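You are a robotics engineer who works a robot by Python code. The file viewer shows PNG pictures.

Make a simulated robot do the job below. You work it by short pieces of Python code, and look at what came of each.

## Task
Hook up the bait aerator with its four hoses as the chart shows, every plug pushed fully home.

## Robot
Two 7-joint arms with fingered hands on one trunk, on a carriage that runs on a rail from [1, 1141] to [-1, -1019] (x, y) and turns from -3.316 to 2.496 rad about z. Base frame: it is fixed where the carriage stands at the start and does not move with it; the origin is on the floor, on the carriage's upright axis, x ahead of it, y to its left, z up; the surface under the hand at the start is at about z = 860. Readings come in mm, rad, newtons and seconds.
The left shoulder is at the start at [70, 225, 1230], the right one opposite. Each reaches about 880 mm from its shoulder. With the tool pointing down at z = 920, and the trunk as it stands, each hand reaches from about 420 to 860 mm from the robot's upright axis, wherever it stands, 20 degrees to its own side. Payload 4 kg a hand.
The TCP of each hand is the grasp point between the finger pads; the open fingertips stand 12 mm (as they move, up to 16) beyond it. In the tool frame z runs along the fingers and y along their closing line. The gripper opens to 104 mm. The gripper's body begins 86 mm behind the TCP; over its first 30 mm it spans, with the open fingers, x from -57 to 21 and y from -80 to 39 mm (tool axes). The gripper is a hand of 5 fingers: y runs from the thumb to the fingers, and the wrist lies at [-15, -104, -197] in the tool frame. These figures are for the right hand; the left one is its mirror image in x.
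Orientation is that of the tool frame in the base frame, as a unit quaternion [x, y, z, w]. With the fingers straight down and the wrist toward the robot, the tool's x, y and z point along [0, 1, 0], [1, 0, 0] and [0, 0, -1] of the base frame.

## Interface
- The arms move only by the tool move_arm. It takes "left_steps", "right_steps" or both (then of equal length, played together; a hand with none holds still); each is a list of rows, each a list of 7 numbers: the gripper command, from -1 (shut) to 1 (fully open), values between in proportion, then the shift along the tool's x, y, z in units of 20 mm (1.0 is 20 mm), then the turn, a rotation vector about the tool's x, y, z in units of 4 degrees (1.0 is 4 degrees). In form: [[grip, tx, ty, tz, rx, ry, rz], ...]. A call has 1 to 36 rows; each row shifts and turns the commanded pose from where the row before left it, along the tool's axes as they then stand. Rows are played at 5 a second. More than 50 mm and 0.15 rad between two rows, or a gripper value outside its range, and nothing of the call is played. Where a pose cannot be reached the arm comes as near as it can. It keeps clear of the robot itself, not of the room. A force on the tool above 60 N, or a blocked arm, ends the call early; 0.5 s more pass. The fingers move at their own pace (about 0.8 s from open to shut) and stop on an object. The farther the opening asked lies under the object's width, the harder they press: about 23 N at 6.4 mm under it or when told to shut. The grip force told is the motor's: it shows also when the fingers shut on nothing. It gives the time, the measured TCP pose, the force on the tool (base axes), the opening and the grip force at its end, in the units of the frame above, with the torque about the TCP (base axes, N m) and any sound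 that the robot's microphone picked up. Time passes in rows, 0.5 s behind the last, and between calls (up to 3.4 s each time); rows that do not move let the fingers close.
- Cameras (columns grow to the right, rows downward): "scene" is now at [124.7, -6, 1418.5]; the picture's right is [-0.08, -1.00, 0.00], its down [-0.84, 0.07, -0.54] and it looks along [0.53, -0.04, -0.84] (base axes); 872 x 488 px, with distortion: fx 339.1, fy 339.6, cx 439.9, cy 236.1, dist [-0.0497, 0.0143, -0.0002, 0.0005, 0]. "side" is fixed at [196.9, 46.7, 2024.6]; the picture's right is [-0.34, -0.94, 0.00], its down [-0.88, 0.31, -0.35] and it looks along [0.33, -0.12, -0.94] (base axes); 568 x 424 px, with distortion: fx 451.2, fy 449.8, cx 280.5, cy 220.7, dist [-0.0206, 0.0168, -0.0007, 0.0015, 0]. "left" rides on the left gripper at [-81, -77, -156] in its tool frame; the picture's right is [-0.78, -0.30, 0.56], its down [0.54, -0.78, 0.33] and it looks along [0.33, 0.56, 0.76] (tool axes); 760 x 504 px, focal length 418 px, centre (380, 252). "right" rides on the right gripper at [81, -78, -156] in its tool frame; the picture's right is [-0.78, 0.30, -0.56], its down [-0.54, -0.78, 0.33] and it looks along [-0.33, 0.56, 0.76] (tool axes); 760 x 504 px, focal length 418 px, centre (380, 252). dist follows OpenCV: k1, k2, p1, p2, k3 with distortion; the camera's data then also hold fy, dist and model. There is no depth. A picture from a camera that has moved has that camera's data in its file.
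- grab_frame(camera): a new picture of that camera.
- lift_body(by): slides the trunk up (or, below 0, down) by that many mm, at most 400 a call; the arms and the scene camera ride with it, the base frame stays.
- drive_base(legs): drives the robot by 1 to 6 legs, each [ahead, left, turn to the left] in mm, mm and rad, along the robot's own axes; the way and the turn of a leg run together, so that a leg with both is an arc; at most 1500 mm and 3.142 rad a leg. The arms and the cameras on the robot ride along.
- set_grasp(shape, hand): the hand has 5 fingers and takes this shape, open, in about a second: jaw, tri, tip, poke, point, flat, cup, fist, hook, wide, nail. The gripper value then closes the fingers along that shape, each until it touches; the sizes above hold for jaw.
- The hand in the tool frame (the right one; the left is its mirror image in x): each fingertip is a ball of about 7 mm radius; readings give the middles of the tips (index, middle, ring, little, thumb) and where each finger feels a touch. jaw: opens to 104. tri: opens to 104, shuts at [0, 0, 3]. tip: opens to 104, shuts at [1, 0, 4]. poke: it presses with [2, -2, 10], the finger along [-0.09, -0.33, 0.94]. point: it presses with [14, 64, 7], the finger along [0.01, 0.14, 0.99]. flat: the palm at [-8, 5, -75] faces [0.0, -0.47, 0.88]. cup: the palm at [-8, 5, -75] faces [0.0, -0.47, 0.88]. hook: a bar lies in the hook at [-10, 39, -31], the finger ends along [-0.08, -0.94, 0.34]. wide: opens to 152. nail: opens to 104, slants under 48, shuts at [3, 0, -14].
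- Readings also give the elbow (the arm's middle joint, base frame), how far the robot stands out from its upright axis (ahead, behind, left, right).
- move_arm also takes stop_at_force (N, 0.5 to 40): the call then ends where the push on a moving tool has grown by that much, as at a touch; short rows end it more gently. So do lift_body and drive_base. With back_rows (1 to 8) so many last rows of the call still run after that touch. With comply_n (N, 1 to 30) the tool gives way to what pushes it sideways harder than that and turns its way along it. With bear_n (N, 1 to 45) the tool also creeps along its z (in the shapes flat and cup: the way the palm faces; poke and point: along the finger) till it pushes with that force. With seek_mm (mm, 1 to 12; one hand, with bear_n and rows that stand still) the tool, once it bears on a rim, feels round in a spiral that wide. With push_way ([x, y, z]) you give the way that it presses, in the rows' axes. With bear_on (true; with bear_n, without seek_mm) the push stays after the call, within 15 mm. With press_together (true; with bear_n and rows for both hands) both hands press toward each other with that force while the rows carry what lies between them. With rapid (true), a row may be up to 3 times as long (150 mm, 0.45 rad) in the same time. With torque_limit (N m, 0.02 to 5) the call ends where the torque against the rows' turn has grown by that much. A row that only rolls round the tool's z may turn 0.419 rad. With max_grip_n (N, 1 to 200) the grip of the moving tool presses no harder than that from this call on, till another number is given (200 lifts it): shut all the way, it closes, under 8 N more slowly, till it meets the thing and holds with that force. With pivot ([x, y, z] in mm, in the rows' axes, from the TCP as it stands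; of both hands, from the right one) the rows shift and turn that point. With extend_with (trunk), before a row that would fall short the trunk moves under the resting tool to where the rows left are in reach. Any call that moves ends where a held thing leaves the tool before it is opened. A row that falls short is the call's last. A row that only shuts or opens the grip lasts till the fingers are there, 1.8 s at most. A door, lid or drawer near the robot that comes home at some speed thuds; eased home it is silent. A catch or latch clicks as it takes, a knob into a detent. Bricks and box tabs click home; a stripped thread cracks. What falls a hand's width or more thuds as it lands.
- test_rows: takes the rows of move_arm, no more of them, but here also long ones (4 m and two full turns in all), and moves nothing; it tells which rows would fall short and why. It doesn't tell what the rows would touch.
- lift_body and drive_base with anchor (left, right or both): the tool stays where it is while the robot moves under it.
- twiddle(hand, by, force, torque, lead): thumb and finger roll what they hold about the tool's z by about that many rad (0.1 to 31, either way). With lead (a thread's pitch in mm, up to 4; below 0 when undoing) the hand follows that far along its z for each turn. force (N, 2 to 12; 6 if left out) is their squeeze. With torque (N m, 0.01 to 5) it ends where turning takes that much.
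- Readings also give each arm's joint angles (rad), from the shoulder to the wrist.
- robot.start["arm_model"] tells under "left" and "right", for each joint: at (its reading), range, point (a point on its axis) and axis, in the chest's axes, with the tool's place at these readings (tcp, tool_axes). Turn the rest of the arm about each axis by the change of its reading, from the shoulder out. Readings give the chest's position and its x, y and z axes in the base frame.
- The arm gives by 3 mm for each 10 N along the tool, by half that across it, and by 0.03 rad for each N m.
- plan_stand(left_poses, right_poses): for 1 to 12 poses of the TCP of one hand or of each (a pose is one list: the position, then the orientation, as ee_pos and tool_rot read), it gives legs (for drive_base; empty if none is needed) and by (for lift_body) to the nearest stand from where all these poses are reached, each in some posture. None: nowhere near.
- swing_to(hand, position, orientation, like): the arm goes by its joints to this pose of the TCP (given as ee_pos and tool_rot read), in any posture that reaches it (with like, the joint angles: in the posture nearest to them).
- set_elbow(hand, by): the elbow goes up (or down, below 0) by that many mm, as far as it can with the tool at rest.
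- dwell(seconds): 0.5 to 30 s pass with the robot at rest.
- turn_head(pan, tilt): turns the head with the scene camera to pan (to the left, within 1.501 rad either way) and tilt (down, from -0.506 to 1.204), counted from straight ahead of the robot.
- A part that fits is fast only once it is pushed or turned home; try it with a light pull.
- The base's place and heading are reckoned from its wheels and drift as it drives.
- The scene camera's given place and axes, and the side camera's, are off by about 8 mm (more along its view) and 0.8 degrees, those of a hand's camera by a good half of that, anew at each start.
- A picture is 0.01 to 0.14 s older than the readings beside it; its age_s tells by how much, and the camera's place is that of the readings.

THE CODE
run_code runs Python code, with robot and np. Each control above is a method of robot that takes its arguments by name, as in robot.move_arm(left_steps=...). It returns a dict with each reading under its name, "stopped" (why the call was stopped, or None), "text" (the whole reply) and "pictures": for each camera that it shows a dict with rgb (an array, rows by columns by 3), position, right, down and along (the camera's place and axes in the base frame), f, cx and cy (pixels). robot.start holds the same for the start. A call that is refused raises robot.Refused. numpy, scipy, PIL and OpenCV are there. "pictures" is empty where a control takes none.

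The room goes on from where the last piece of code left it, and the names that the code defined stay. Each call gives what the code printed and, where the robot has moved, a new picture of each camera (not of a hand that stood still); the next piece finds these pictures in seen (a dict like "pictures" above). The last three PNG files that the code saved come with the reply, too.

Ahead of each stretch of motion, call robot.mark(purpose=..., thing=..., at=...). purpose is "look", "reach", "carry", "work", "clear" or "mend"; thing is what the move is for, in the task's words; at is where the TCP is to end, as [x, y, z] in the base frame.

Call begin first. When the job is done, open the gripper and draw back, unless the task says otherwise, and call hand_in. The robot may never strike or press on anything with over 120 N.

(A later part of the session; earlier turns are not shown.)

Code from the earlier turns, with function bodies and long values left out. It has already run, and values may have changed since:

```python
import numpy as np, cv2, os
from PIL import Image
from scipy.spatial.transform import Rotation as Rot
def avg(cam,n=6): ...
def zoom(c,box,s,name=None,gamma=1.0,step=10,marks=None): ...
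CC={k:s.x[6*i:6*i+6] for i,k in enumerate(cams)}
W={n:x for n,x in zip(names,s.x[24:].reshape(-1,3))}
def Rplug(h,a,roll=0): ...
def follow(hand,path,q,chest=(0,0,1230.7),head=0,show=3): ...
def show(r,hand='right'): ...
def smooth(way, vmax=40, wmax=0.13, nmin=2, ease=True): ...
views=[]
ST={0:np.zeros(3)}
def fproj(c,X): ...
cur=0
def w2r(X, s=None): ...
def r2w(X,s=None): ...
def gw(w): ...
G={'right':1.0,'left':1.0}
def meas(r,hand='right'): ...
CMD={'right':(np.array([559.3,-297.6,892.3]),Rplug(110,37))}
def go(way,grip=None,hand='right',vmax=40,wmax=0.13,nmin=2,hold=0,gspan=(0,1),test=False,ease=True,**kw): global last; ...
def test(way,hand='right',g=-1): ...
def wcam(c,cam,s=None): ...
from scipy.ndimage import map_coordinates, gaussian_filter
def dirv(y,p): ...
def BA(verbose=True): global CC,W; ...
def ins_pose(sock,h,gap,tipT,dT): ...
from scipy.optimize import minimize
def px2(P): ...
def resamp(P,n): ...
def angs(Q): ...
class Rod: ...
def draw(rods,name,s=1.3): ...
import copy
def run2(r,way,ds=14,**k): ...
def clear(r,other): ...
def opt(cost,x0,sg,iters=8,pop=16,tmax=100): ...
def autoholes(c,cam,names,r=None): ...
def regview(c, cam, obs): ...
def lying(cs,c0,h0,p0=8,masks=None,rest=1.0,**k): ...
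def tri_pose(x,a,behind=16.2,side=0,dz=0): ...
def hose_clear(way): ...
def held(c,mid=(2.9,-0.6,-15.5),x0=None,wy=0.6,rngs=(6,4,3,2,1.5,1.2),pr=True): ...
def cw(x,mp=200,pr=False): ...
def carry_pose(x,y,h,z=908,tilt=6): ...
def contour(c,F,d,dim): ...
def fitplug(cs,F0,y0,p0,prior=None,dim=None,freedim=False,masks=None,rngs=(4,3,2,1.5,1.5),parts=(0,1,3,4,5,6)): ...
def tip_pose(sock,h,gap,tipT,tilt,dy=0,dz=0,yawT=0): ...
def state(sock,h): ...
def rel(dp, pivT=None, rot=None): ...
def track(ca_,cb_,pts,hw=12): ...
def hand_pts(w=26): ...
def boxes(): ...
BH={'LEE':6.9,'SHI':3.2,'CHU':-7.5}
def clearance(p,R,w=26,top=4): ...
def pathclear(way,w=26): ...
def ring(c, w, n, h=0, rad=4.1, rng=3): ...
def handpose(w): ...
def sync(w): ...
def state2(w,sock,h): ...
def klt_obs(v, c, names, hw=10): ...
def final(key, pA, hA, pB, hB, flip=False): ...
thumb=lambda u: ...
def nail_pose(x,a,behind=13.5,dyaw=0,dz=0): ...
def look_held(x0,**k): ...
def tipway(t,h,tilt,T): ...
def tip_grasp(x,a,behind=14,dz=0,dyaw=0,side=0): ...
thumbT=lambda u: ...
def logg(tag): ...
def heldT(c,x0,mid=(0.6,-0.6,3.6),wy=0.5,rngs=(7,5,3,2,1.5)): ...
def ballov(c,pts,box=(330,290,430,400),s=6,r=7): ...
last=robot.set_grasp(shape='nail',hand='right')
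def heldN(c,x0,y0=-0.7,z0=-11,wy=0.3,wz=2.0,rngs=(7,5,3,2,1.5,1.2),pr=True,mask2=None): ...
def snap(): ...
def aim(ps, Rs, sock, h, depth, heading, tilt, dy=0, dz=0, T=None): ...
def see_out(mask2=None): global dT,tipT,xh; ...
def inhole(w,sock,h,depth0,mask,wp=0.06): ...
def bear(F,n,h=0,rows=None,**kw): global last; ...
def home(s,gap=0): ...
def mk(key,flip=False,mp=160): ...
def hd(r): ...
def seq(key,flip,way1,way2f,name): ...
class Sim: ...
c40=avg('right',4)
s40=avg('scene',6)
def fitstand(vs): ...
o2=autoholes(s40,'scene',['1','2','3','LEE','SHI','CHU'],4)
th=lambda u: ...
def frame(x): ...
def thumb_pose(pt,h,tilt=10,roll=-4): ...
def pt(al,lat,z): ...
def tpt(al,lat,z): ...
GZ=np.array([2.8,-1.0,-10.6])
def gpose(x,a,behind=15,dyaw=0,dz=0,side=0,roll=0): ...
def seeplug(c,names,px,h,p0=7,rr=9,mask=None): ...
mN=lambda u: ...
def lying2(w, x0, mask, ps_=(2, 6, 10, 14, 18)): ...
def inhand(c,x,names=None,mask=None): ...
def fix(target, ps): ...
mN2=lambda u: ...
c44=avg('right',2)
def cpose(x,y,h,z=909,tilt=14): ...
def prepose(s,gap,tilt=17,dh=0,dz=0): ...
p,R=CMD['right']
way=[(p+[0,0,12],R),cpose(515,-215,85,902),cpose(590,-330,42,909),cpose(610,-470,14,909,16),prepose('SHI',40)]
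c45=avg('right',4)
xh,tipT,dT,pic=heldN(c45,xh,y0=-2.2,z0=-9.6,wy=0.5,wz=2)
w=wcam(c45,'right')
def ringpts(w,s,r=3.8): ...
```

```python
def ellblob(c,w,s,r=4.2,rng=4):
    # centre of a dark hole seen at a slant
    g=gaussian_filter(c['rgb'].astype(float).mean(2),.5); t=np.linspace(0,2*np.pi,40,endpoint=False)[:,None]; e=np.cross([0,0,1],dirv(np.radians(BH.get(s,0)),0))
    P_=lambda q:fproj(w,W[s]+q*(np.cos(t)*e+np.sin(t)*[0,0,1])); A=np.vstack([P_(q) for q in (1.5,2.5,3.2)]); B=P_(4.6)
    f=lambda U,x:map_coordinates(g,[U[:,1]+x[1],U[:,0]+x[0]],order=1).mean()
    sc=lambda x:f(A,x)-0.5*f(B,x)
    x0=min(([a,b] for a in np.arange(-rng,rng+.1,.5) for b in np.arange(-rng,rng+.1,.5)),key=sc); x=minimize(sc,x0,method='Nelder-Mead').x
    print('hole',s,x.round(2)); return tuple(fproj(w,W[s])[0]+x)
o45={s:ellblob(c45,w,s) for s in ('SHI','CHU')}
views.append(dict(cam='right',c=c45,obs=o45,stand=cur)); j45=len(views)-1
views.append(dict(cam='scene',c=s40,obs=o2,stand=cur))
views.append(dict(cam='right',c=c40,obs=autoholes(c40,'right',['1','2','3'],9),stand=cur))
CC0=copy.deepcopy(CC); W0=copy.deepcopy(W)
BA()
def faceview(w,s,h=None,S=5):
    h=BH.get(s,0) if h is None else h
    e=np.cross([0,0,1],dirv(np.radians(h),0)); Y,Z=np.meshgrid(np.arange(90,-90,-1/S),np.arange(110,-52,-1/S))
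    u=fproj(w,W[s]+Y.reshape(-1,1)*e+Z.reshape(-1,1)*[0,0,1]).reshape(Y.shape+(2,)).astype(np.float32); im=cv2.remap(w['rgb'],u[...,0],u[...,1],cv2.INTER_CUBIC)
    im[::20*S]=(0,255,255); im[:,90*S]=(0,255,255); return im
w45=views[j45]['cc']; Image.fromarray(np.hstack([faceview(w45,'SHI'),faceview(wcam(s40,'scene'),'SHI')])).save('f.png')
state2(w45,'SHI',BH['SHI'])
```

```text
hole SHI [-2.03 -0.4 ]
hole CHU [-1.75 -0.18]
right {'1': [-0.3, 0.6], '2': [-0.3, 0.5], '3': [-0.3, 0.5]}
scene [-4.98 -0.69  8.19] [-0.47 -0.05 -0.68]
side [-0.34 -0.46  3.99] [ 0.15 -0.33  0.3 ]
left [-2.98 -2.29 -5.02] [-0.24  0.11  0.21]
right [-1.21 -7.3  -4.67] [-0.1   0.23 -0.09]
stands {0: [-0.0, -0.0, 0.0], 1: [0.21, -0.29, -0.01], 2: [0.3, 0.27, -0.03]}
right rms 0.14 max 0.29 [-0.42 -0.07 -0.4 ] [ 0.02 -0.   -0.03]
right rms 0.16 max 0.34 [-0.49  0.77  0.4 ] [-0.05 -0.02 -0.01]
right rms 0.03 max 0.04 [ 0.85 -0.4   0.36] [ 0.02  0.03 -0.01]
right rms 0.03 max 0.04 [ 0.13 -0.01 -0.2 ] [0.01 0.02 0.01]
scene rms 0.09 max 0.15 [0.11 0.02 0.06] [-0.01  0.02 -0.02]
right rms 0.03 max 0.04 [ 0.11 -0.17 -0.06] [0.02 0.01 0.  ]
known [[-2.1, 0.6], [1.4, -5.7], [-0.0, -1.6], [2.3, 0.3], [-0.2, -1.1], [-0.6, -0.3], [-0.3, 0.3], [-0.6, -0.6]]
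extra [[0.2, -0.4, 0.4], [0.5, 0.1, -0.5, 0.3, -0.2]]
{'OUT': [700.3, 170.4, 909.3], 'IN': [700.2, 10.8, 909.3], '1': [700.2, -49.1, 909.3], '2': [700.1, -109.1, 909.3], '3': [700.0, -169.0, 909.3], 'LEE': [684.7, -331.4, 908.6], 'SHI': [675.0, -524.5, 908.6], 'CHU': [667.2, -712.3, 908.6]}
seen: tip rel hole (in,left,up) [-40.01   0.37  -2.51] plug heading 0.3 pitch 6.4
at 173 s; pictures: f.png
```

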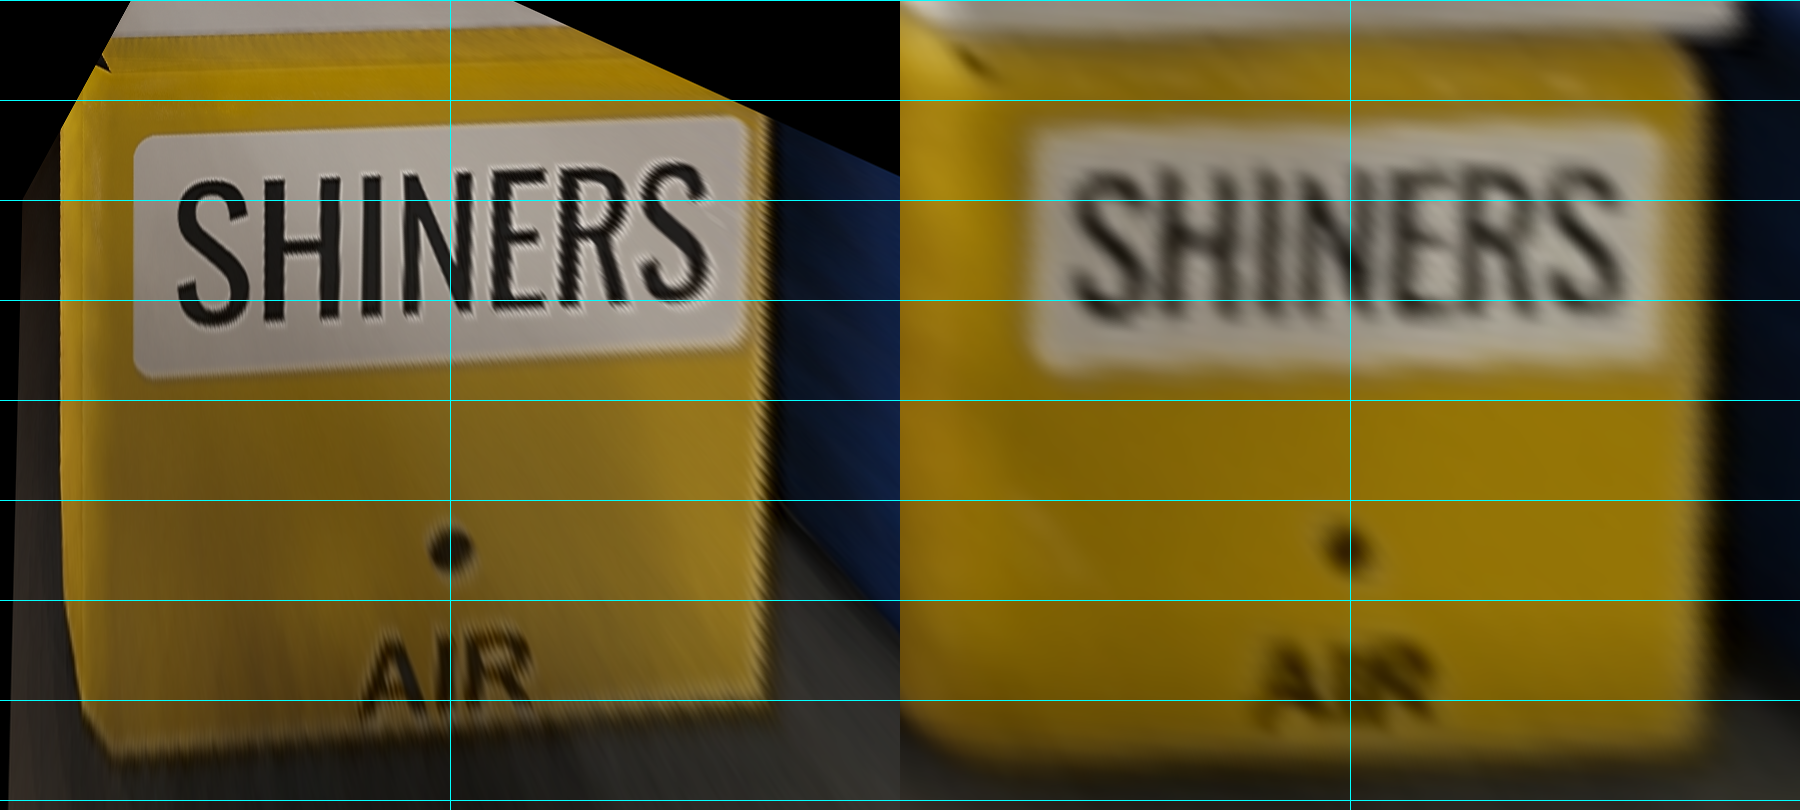

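```python
BH['SHI']=4.0
_meas0=meas
def meas(r,hand='right'):
    p,R=_meas0(r,hand); return p+[0.4,0.05,-0.6],R
def now():
    pm,Rm=meas(last); Rz=Rot.from_euler('z',ST[cur][2]).as_matrix()
    return r2w(pm),Rz@Rot.from_matrix(np.array([Rm,CMD['right'][1]])).mean().as_matrix()
ps,Rs=handpose(w45); pn,Rn=now(); ps=(ps+pn)/2; Rs=Rot.from_matrix(np.array([Rs,Rn])).mean().as_matrix()
h=BH['SHI']
for tl in (11,12,13): print(tl,clearance(*aim(ps,Rs,'SHI',h,16.5,h,tl),12,2))
a=aim(ps,Rs,'SHI',h,-4,h,14,dz=0.3)
robot.mark(purpose='carry',thing='yellow hose plug',at=a[0].round(0).tolist())
go([a],vmax=10,wmax=0.04); c46=snap()
xh,tipT,dT,pic=heldN(c46,xh,y0=-2.2,z0=-8.8,wy=0.5,wz=1,rngs=(3,2,1.2)); state('SHI',h); Image.fromarray(pic).save('p.png')
```

```text
11 [('SHI', (np.float64(6.7), [2.0, -13.0, -14.0])), ('SHIlid', (np.float64(7.1), [12.0, -5.0, -105.0]))]
12 [('SHI', (np.float64(6.7), [2.0, -13.0, -14.0])), ('SHIlid', (np.float64(8.9), [12.0, -5.0, -105.0]))]
13 [('SHI', (np.float64(6.8), [2.0, -13.0, -14.0])), ('SHIlid', (np.float64(10.7), [12.0, -5.0, -105.0]))]
t 174.2 stopped None | pos [ 641.1 -528.9  899.6] | F [0.2, -0.5, -1.0] T [0.01, 0.01, 0.02] | w 7.2 gf 10.0 | q [1.009, 0.951, -1.072, 1.148, 0.59, -1.332, 1.834] elb [253.9, -450.5, 1124.5] base [0.3, 38.3, -0.007] chest [-0.2, 38.8, 1231.7]
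   >> right_touch: [[0.5, 4.7, -8.7], -, -, -, [0.6, -8.7, -9.4]]
   >> right joints allow a turn about the tool's z of: [0.873, -1.222]
   meas [ 642.4 -529.1  898.2] err [ 1.1 -0.4 -0.6] [0.01 0.04 0.2 ]
held: axis at pads [ 2.8 -2.3 -8.5] behind 14.6 yaw,tilt [-1. 13.] tip [30.3 -2.8 -2.2]
tip rel hole (in,left,up) [-3.93  0.52 -0.96] plug heading 1.2 pitch 0.9
at 174 s; pictures: scene, right, side, p.png
```

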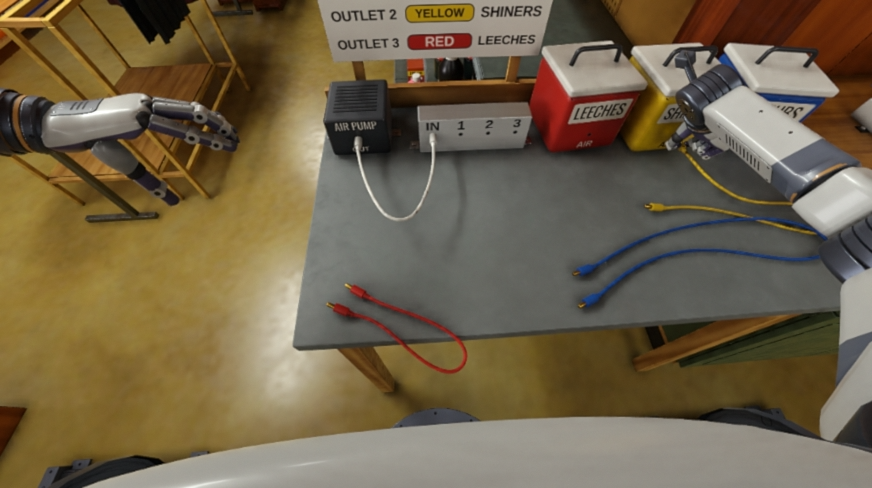

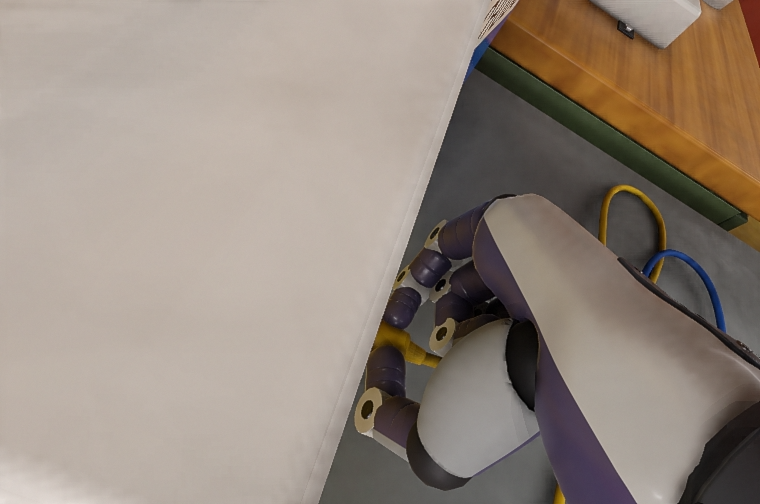

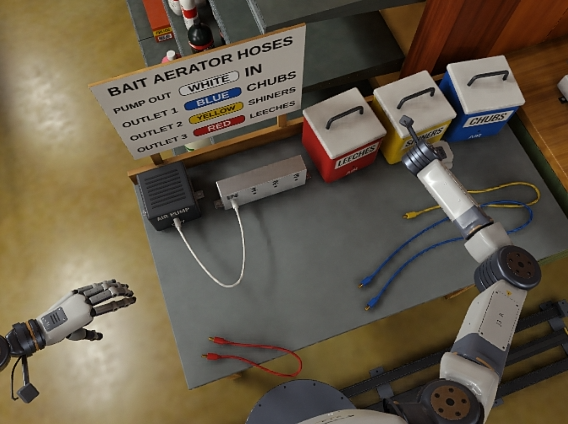

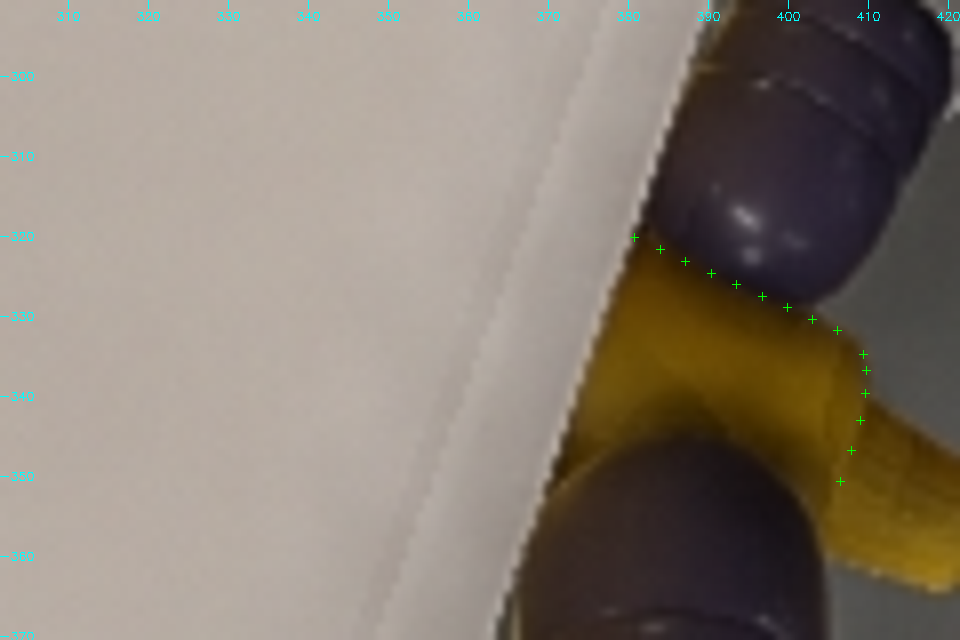

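```python
xh,tipT,dT,pic=heldN(c45,xh,y0=-2.2,z0=-9.3,wy=0.5,wz=1.5); off,_=state('SHI',h)
ps,Rs=now()
a=aim(ps,Rs,'SHI',h,-1,h,13.5,dz=0.3); b=aim(ps,Rs,'SHI',h,7.5,h,12,dz=0.3)
go([a,b],vmax=2.2,wmax=0.02,stop_at_force=3.5); logg('y1 engage'); off,_=state('SHI',h)
c47=snap()
if off[0]>5:
    robot.mark(purpose='work',thing='yellow hose plug',at=(b[0]+[6,0,0]).round(0).tolist())
    bear(14,6,h,max_grip_n=14); logg('y1 bear'); state('SHI',h)
```

```text
held: axis at pads [ 2.8 -2.1 -8.6] behind 14.9 yaw,tilt [-0.1 10.3] tip [31.  -2.2 -3.5]
tip rel hole (in,left,up) [-3.64 -0.16  0.52] plug heading 0.3 pitch 3.7
t 176.1 stopped stopped in row 7 (right hand): the force on the tool changed by as much as was asked; the commanded pose now lies on the row's line, as far along as the tool got | pos [ 649.1 -530.3  899.8] | F [-0.4, -1.2, 0.1] T [-0.01, 0.05, 0.01] | w 7.3 gf 9.8 | q [1.04, 0.906, -1.073, 1.072, 0.588, -1.342, 1.784] elb [270.6, -442.8, 1128.0] base [0.3, 38.3, -0.007] chest [-0.2, 38.8, 1231.7]
   >> right_touch: [[0.3, 4.9, -9.1], -, -, -, [1.2, -8.7, -10.0]]
   >> right joints allow a turn about the tool's z of: [0.698, -1.222]
   >> stopped in row 7 (right hand): the force on the tool changed by as much as was asked; the commanded pose now lies on the row's line, as far along as the tool got
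   meas [ 650.5 -529.4  898.7] err [-1.5 -1.6 -0.9] [ 0.06 -0.22  0.12]
   tips [  2.7   9.5 -13. ] [  0.6 -14.3 -15.4] touch [[0.3, 4.9, -9.1], [1.2, -8.7, -10.0]]
tip rel hole (in,left,up) [ 4.72 -1.04  0.07] plug heading 0.2 pitch 2.0
at 176 s; pictures: scene, right, side
```

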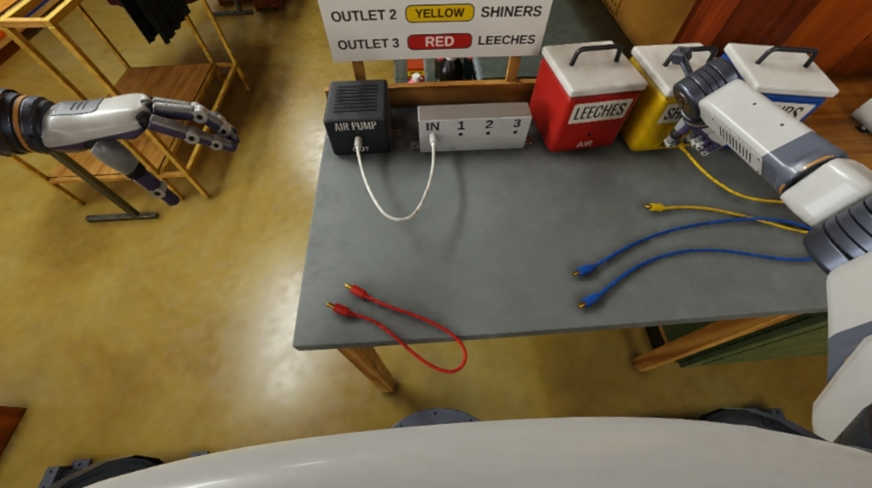

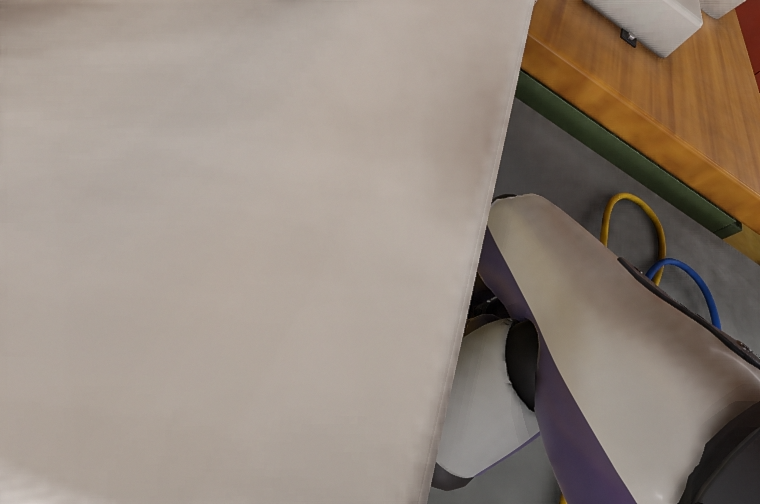

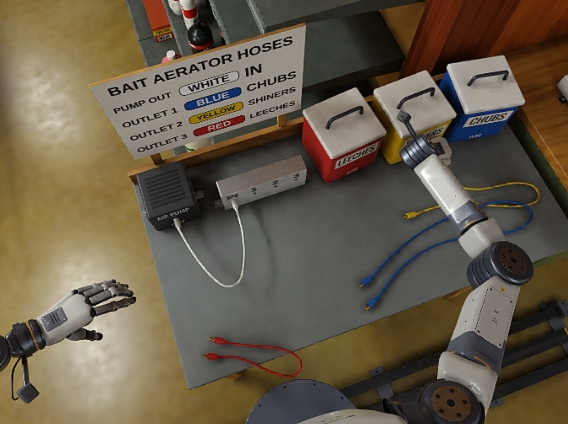

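```python
s47=avg('scene',10); l47=avg('left',8)
def ovplug(c,cam,s,box=22,S=20,gamma=0.8):
    w=wcam(c,cam); ps,Rs=now(); u=fproj(w,W[s]-15*dirv(np.radians(BH.get(s,0)),0))[0].astype(int)
    return zoom(c,(u[0]-box,u[1]-box*3//4,u[0]+box,u[1]+box*3//4),S,gamma=gamma,marks=fproj(w,np.array([W[s],ps+Rs@(tipT-13.7*dT),ps+Rs@(tipT-37.7*dT)])))
Image.fromarray(np.hstack([ovplug(s47,'scene','SHI'),ovplug(l47,'left','SHI')])).save('r.png')
```

```text
at 176 s; pictures: r.png
```

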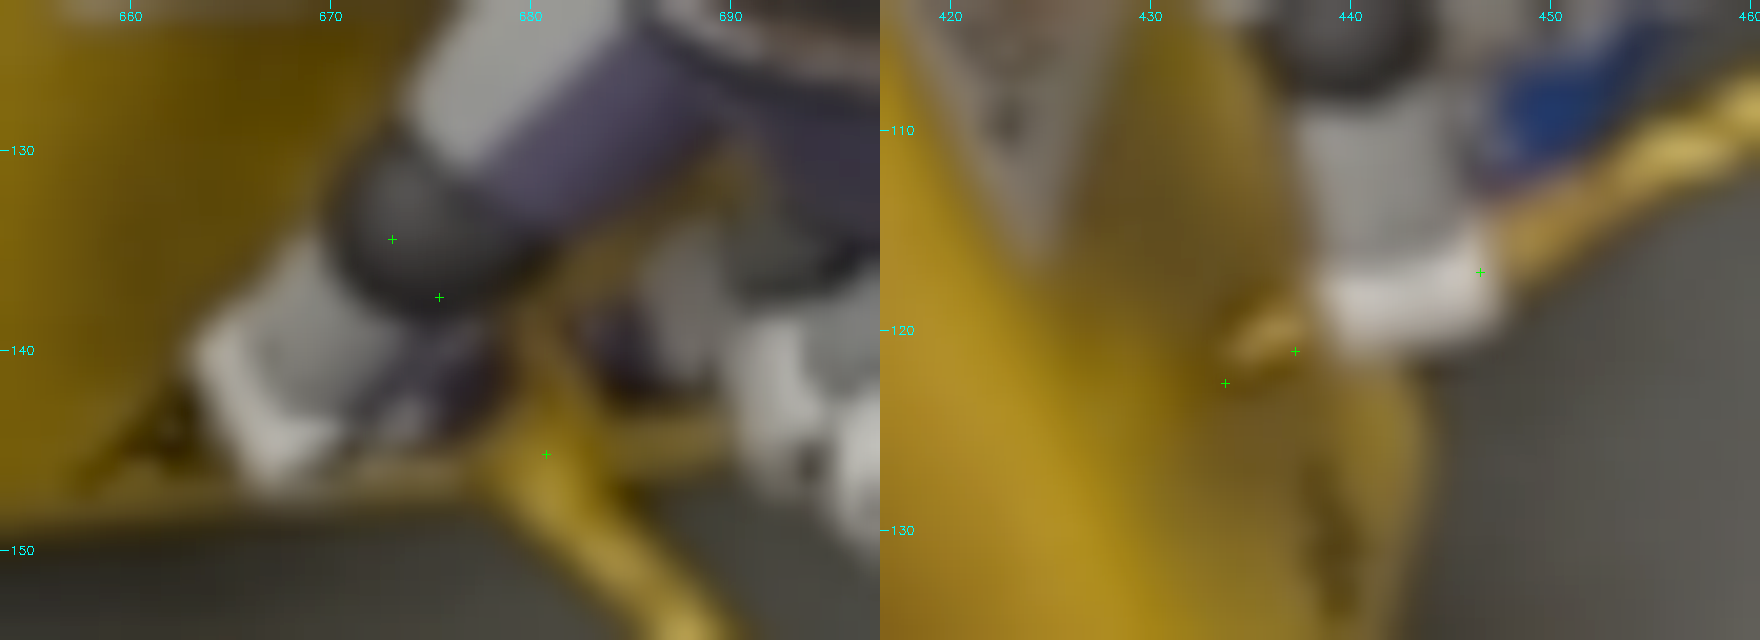

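```python
robot.mark(purpose='work',thing='yellow hose plug',at=[660,-529,899])
bear(14,7,h,max_grip_n=13); logg('y1 bear'); state('SHI',h)
s48=avg('scene',6); l48=avg('left',6)
Image.fromarray(np.hstack([ovplug(s48,'scene','SHI'),ovplug(l48,'left','SHI')])).save('r.png')
```

```text
t 177.7 stopped None | pos [ 656.2 -529.   899.7] | F [-11.4, -0.8, 1.9] T [0.03, -0.07, 0.03] | w 7.1 gf 13.1 | q [1.056, 0.871, -1.073, 1.016, 0.581, -1.335, 1.766] elb [276.7, -434.7, 1125.5] base [0.3, 38.3, -0.007] chest [-1.3, 40.4, 1231.6]
   >> left_mean force: [-0.01, -0.18, 0.16]
   >> right_mean force: [-6.64, -0.62, 0.21]
   >> right_touch: [[1.2, 4.6, -8.7], -, -, -, [-1.3, -7.8, -11.7]]
   >> right joints allow a turn about the tool's z of: [0.524, -1.222]
   meas [ 656.98 -528.58  898.8 ]
   tips [  2.7   9.5 -13. ] [ -1.2 -14.  -14.7] touch [[1.2, 4.6, -8.7], [-1.3, -7.8, -11.7]]
tip rel hole (in,left,up) [11.34 -0.81  0.07] plug heading 0.0 pitch 1.7
at 178 s; pictures: scene, right, side, r.png
```

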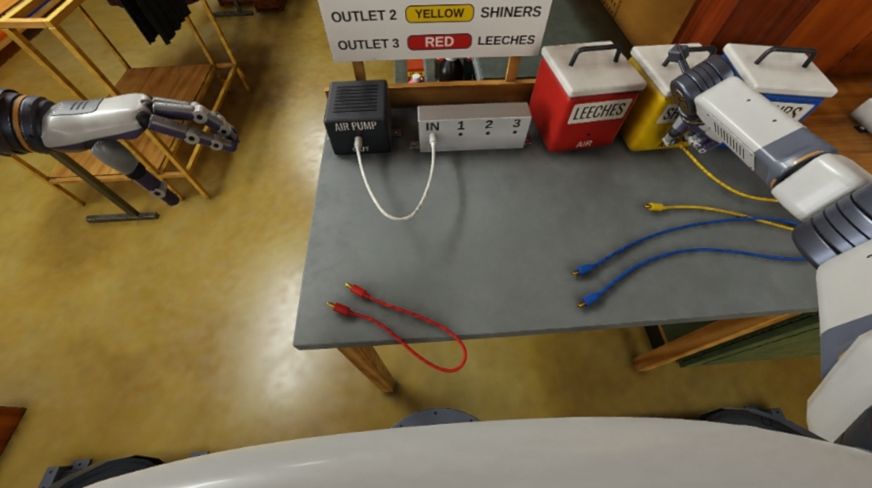

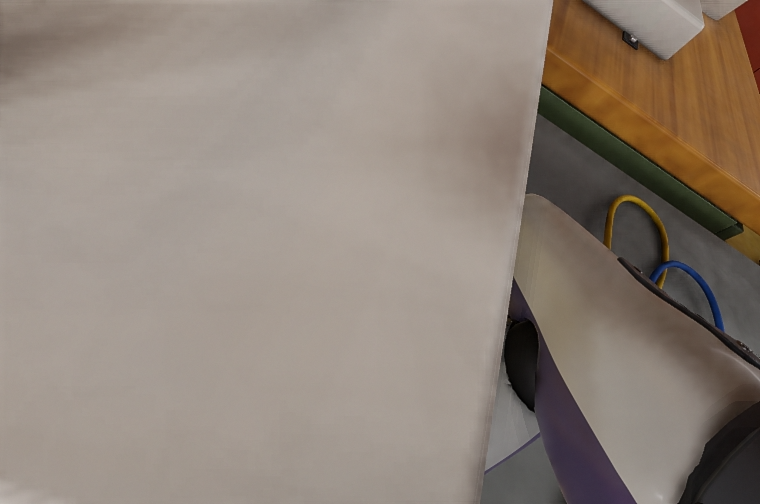

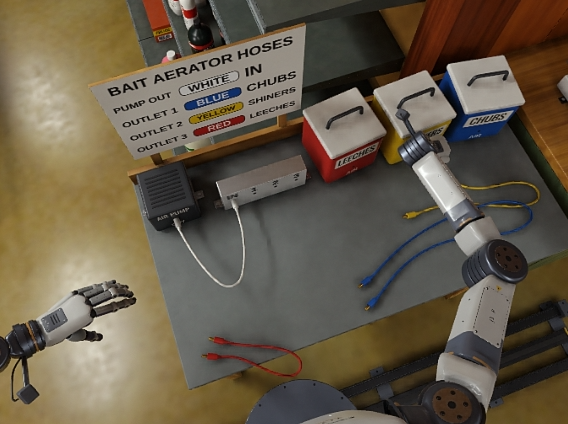

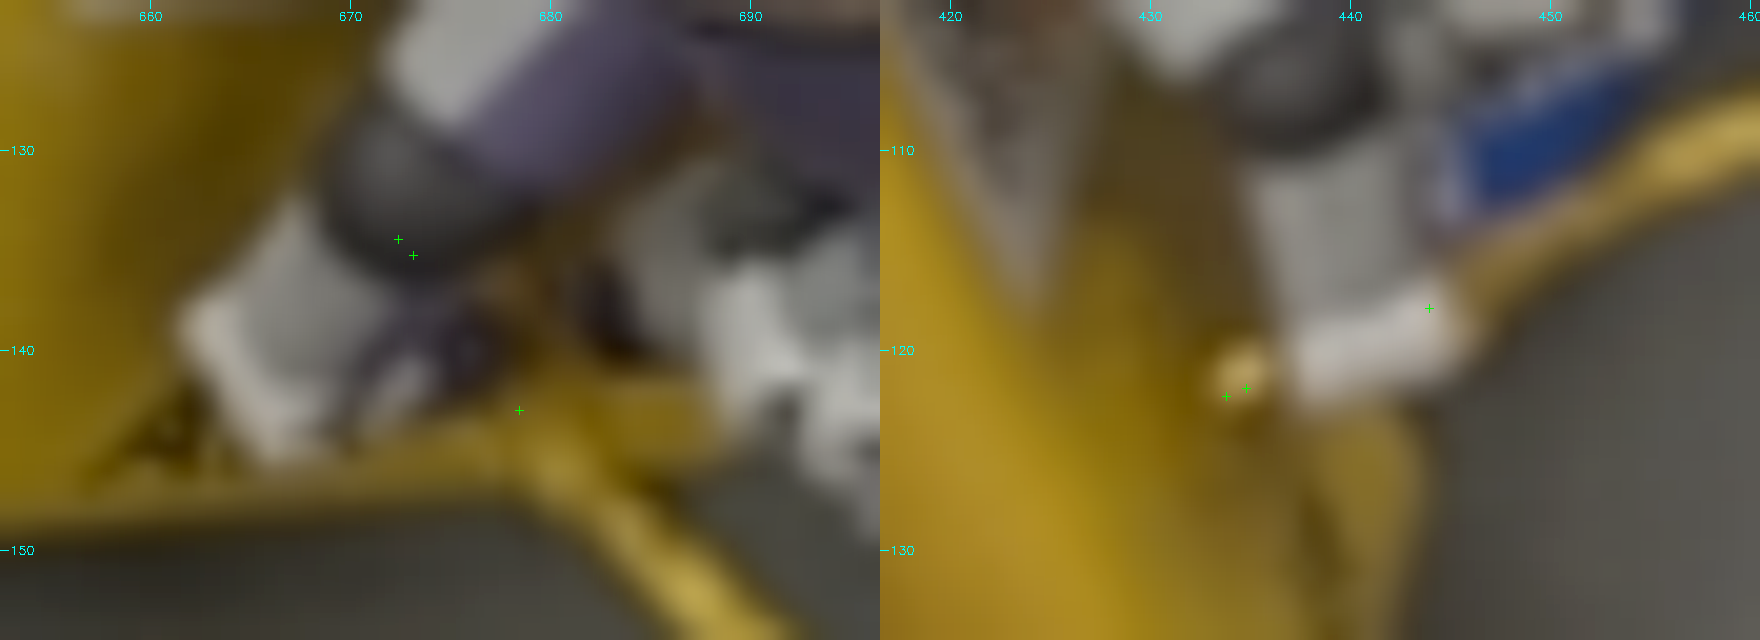

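```python
bear(18,6,h,max_grip_n=16); logg('y1 bear2'); state('SHI',h)
s48=avg('scene',6); l48=avg('left',6)
Image.fromarray(np.hstack([ovplug(s48,'scene','SHI'),ovplug(l48,'left','SHI')])).save('r.png')
```

```text
t 179.2 stopped None | pos [ 660.2 -528.2  900.1] | F [-14.4, 1.0, 0.7] T [-0.02, -0.15, 0.0] | w 7.0 gf 15.5 | q [1.066, 0.853, -1.073, 0.986, 0.576, -1.328, 1.751] elb [283.1, -431.9, 1126.5] base [0.3, 38.3, -0.007] chest [-1.8, 40.7, 1231.6]
   >> left_mean force: [-0.27, -0.06, -0.12]
   >> right_mean force: [-13.2, 0.29, 1.2]
   >> right_touch: [[0.9, 4.9, -10.1], -, -, -, [-1.7, -9.3, -11.0]]
   >> right joints allow a turn about the tool's z of: [0.524, -1.222]
   meas [ 661.42 -528.19  898.98]
   tips [  2.7   9.5 -13. ] [  0.3 -14.  -14.4] touch [[0.9, 4.9, -10.1], [-1.7, -9.3, -11.0]]
tip rel hole (in,left,up) [15.8  -0.64  0.2 ] plug heading 0.2 pitch 1.6
at 179 s; pictures: scene, right, side, r.png
```

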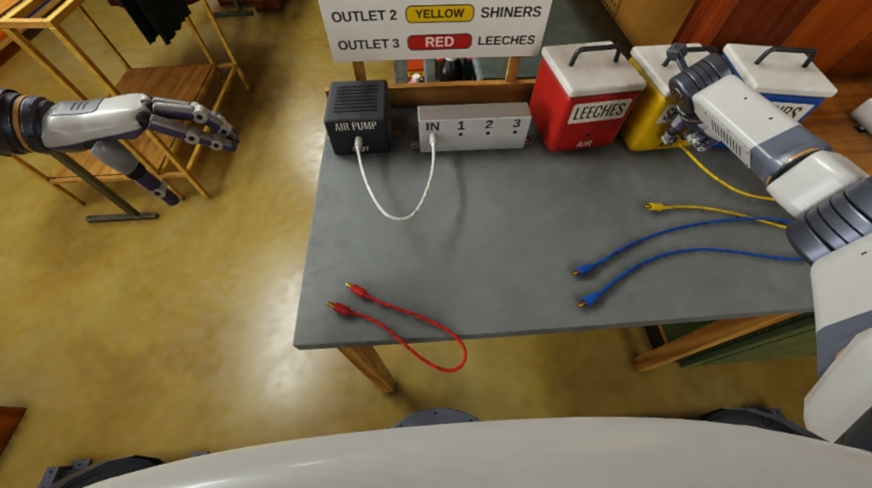

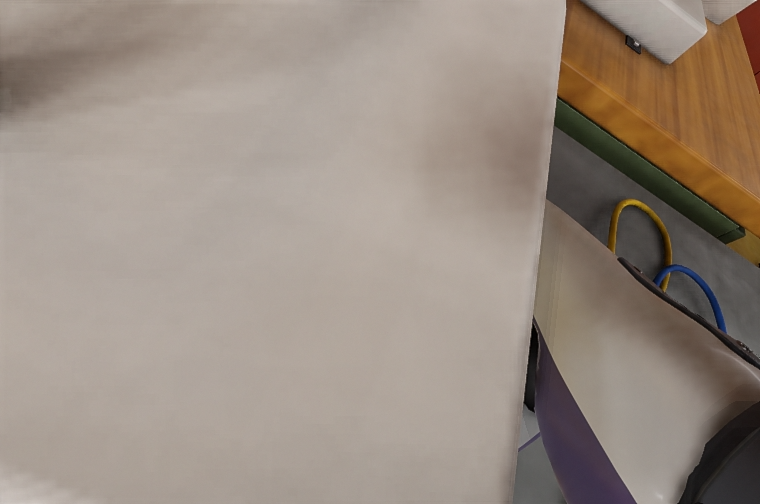

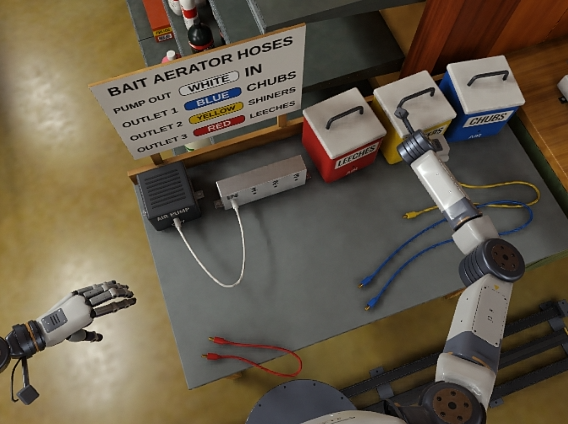

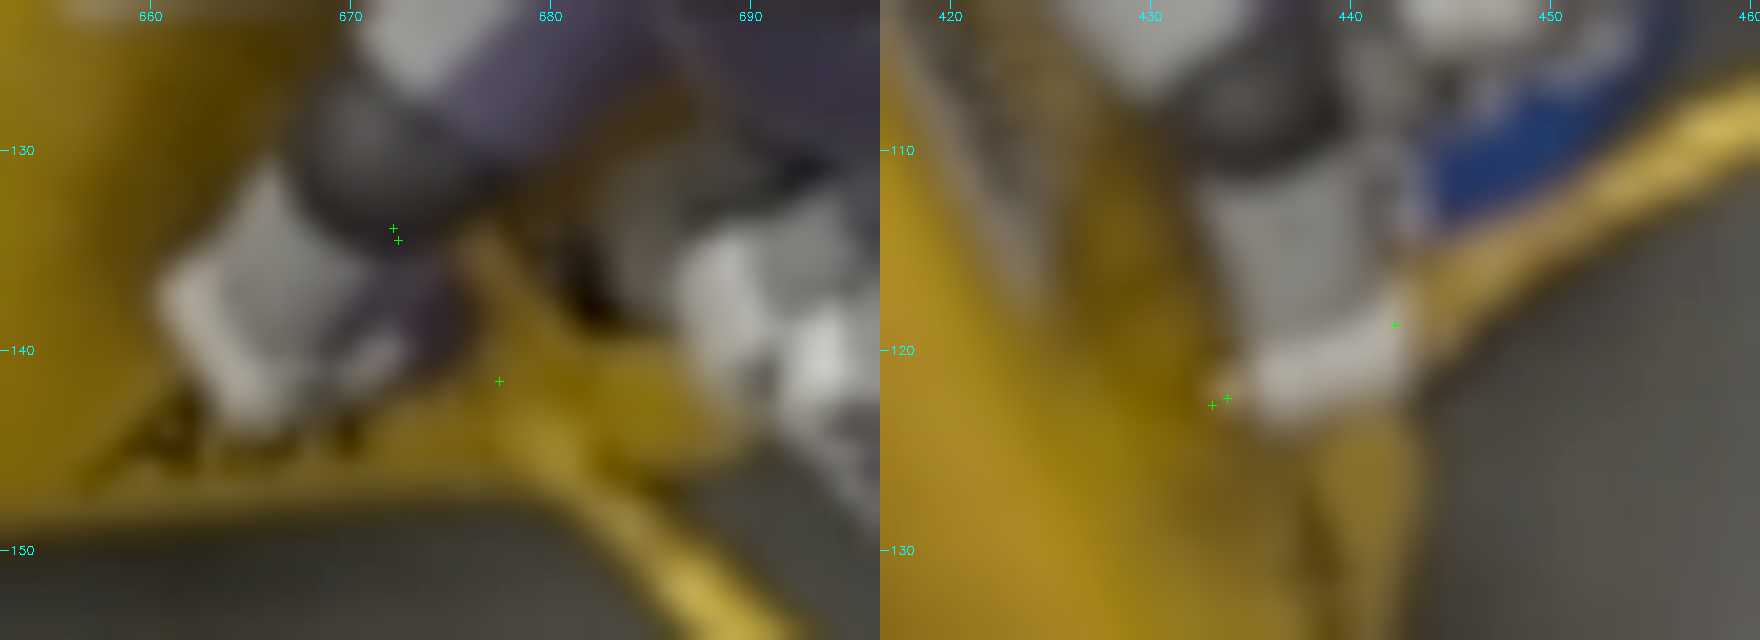

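```python
PAD=np.array([2.8,-1.5,-14.3])
def bear(F,n,h=0,rows=None,**kw):
    global last
    p,R=CMD['right']; nn=dirv(np.radians(h)-ST[cur][2],0)
    last=robot.move_arm(right_steps=rows or [[G['right'],0,0,0,0,0,0]]*n,bear_n=F,push_way=(R.T@nn).tolist(),**kw); show(last)
    pm,Rm=meas(last); CMD['right']=(pm-nn*(np.array(last['right_ft_force'])@nn)/3.5,R); print('   meas',pm)
def padstate(s):
    ps,Rs=now(); h=BH.get(s,0); n=dirv(np.radians(h),0); v=np.c_[n,np.cross([0,0,1],n),[0,0,1]].T@(ps+Rs@PAD-W[s]); print('pads rel hole (in,left,up)',v.round(1)); return v
def shoulder(s,F=22,tilt=13,gap=3.9,dy=0,n=8):
    h=BH.get(s,0); nn=dirv(np.radians(h)-ST[cur][2],0); pm,_=meas(last); R=CMD['right'][1]; R2=Rplug(h-np.degrees(ST[cur][2])-1,tilt)
    tgt=w2r(W[s]+[0,0,3.2])-(24+gap+9.6)*nn+dy*np.cross([0,0,1],nn)-R2@PAD
    go([(pm-2.5*nn,R)],grip=gw(19),nmin=2,gspan=(0,0.5),max_grip_n=12)
    go([(tgt-1.2*nn,R2)],vmax=8); v=padstate(s)
    p,_=CMD['right']; e=tgt-meas(last)[0]; e-=min(0,0)*nn; e=e-(e@nn)*nn*(e@nn>0)
    go([(p+0.8*e,R2)],grip=-1,nmin=2,hold=1); logg(s+' boot')
    if last['right_grip_width']<6.5:
        bear(F,n,h); logg(s+' bear'); padstate(s)
    return 'snap' in last['text']
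CMD['right']=(CMD['right'][0]+4*dirv(np.radians(h),0),CMD['right'][1])
robot.mark(purpose='work',thing='yellow hose plug',at=[645,-529,897])
print(shoulder('SHI',dy=-0.5))
s49=avg('scene',6); l49=avg('left',6)
Image.fromarray(np.hstack([ovplug(s49,'scene','SHI'),ovplug(l49,'left','SHI')])).save('r.png')
```

```text
t 180.2 stopped None | pos [ 661.2 -527.1  898.3] | F [0.6, 0.1, -0.7] T [-0.02, 0.0, 0.0] | w 20.9 gf 0.0 | q [1.058, 0.862, -1.07, 1.005, 0.576, -1.328, 1.756] elb [278.4, -433.4, 1126.1] base [0.3, 38.3, -0.007] chest [0.4, 38.6, 1230.5]
   >> right joints allow a turn about the tool's z of: [0.698, -1.222]
   meas [ 661.6 -527.5  896.9] err [ 2.6  0.9 -2. ] [ 0.12 -0.12  0.32]
t 181.6 stopped None | pos [ 639.9 -527.5  896.8] | F [0.4, -0.4, 0.8] T [-0.01, -0.01, -0.01] | w 19.7 gf 0.0 | q [1.0, 0.939, -1.052, 1.14, 0.581, -1.353, 1.829] elb [258.0, -449.0, 1123.4] base [0.3, 38.3, -0.007] chest [0.5, 38.4, 1230.5]
   >> right joints allow a turn about the tool's z of: [0.873, -1.222]
   meas [ 639.5 -527.3  896.1] err [ 2.5  1.8 -1.1] [ 0.21 -0.12  0.3 ]
pads rel hole (in,left,up) [-36.1   1.1   2.1]
t 183.7 stopped None | pos [ 639.2 -529.   897.8] | F [0.6, -0.3, 0.3] T [0.0, 0.0, 0.01] | w 2.7 gf 12.2 | q [1.0, 0.942, -1.051, 1.143, 0.585, -1.354, 1.827] elb [256.4, -451.8, 1119.6] base [0.3, 38.3, -0.007] chest [0.8, 38.4, 1230.5]
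   >> right_touch: [[5.0, 3.1, -9.9], -, -, -, [6.5, -5.3, -9.9]]
   >> right joints allow a turn about the tool's z of: [0.873, -1.222]
   meas [ 639.7 -529.1  896.6] err [ 3.8  1.4 -1.5] [ 0.2  -0.12  0.43]
   tips [  3.5   6.9 -14.3] [  3.1 -10.5 -15.9] touch [[5.0, 3.1, -9.9], [6.5, -5.3, -9.9]]
t 185.5 stopped None | pos [ 640.8 -532.9  897.8] | F [-23.0, 1.1, 0.5] T [0.02, -0.24, 0.01] | w 2.0 gf 12.0 | q [1.012, 0.915, -1.051, 1.091, 0.574, -1.349, 1.81] elb [259.1, -445.7, 1121.3] base [0.3, 38.3, -0.007] chest [-3.1, 39.2, 1230.7]
   >> left_mean force: [-0.06, -0.09, 0.02]
   >> right_mean force: [-16.79, 1.08, 0.07]
   >> right_touch: [[7.8, 2.3, -8.2], -, -, -, [5.0, -5.8, -9.2]]
   >> right joints allow a turn about the tool's z of: [0.698, -1.222]
   meas [ 642.15 -532.76  896.89]
   tips [  4.8   7.1 -13.5] [  1.9 -10.8 -15. ] touch [[7.8, 2.3, -8.2], [5.0, -5.8, -9.2]]
pads rel hole (in,left,up) [-33.8  -4.6   2.9]
False
at 186 s; pictures: scene, right, side, r.png
```

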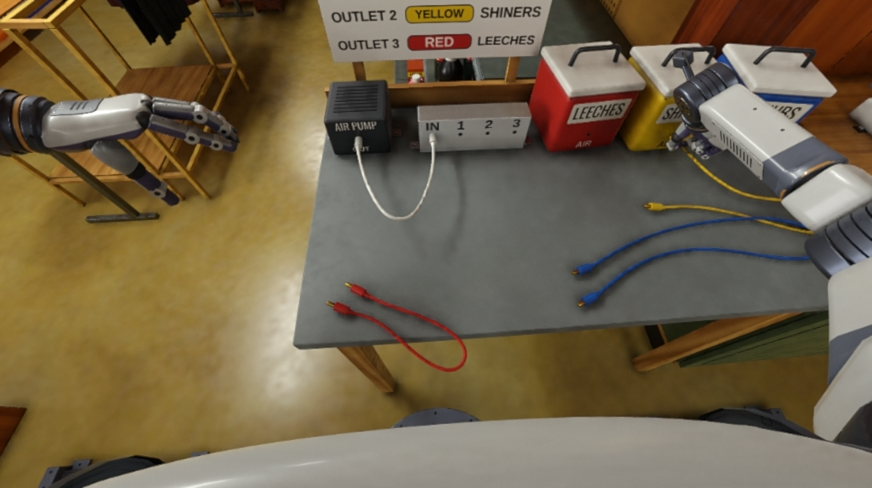

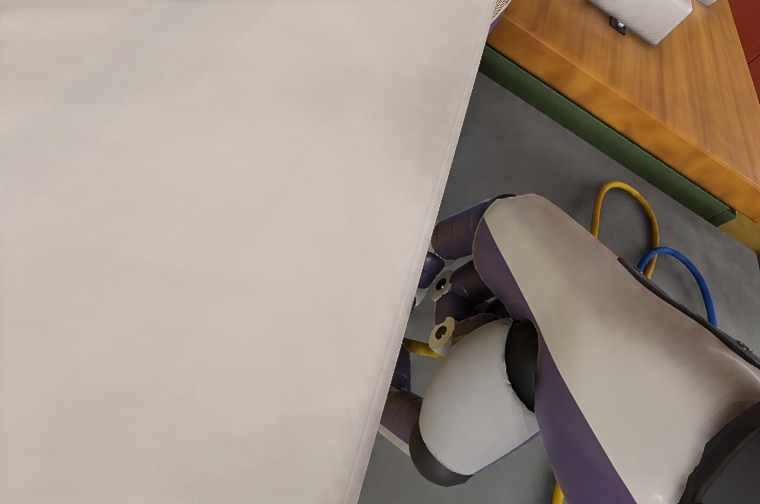

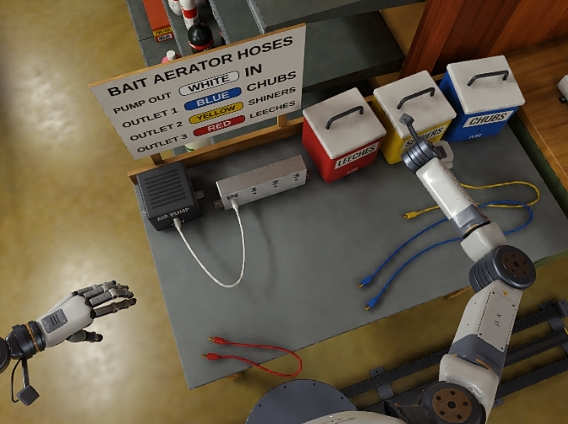

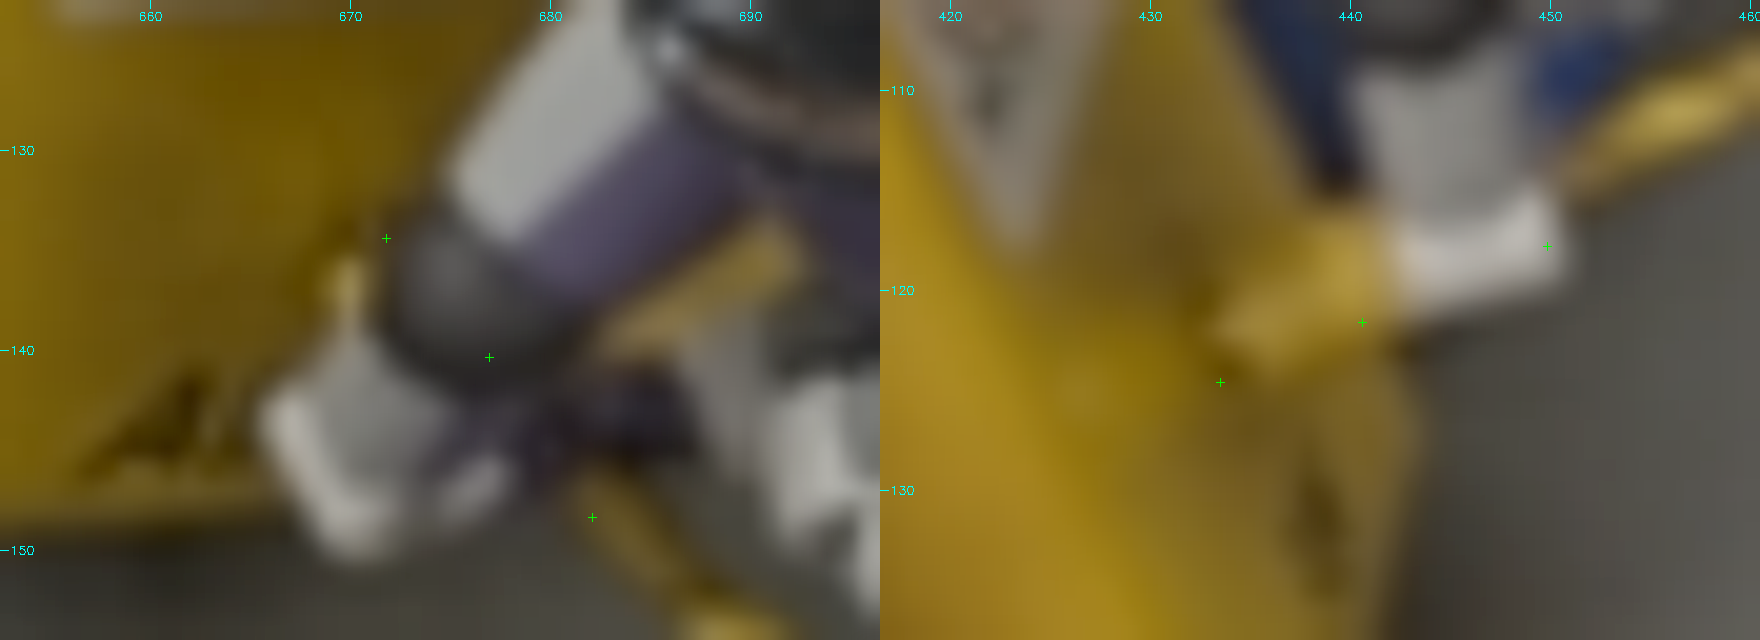

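```python
def wrows(ds,h):
    R=CMD['right'][1]; nn=dirv(np.radians(h)-ST[cur][2],0); ll=np.cross([0,0,1],nn)
    return [[G['right']]+list(R.T@(a*ll+np.array([0,0,b]))/20)+[0,0,0] for a,b in ds]
bear(19,0,h,rows=wrows([(1.3,0)]*4+[(0,0)]*2,h)); logg('y1 centre'); padstate('SHI')
```

```text
t 187.0 stopped None | pos [ 643.2 -530.1  897.8] | F [-17.4, -4.5, 0.4] T [0.04, -0.11, -0.09] | w 1.8 gf 11.8 | q [1.016, 0.908, -1.049, 1.091, 0.569, -1.358, 1.815] elb [264.9, -443.4, 1121.1] base [0.3, 38.3, -0.007] chest [-3.2, 39.1, 1230.7]
   >> left_mean force: [-0.1, -0.05, -0.27]
   >> right_mean force: [-15.28, -3.89, -0.39]
   >> right_touch: [[8.5, 3.1, -8.1], -, -, -, [5.0, -5.7, -9.7]]
   >> right joints allow a turn about the tool's z of: [0.698, -1.222]
   >> heard: snap
   meas [ 644.6  -530.01  896.84]
   tips [  4.8   7.1 -13.5] [  2.4 -10.9 -15. ] touch [[8.5, 3.1, -8.1], [5.0, -5.7, -9.7]]
pads rel hole (in,left,up) [-31.1  -2.    2.8]
at 187 s; pictures: scene, side
```

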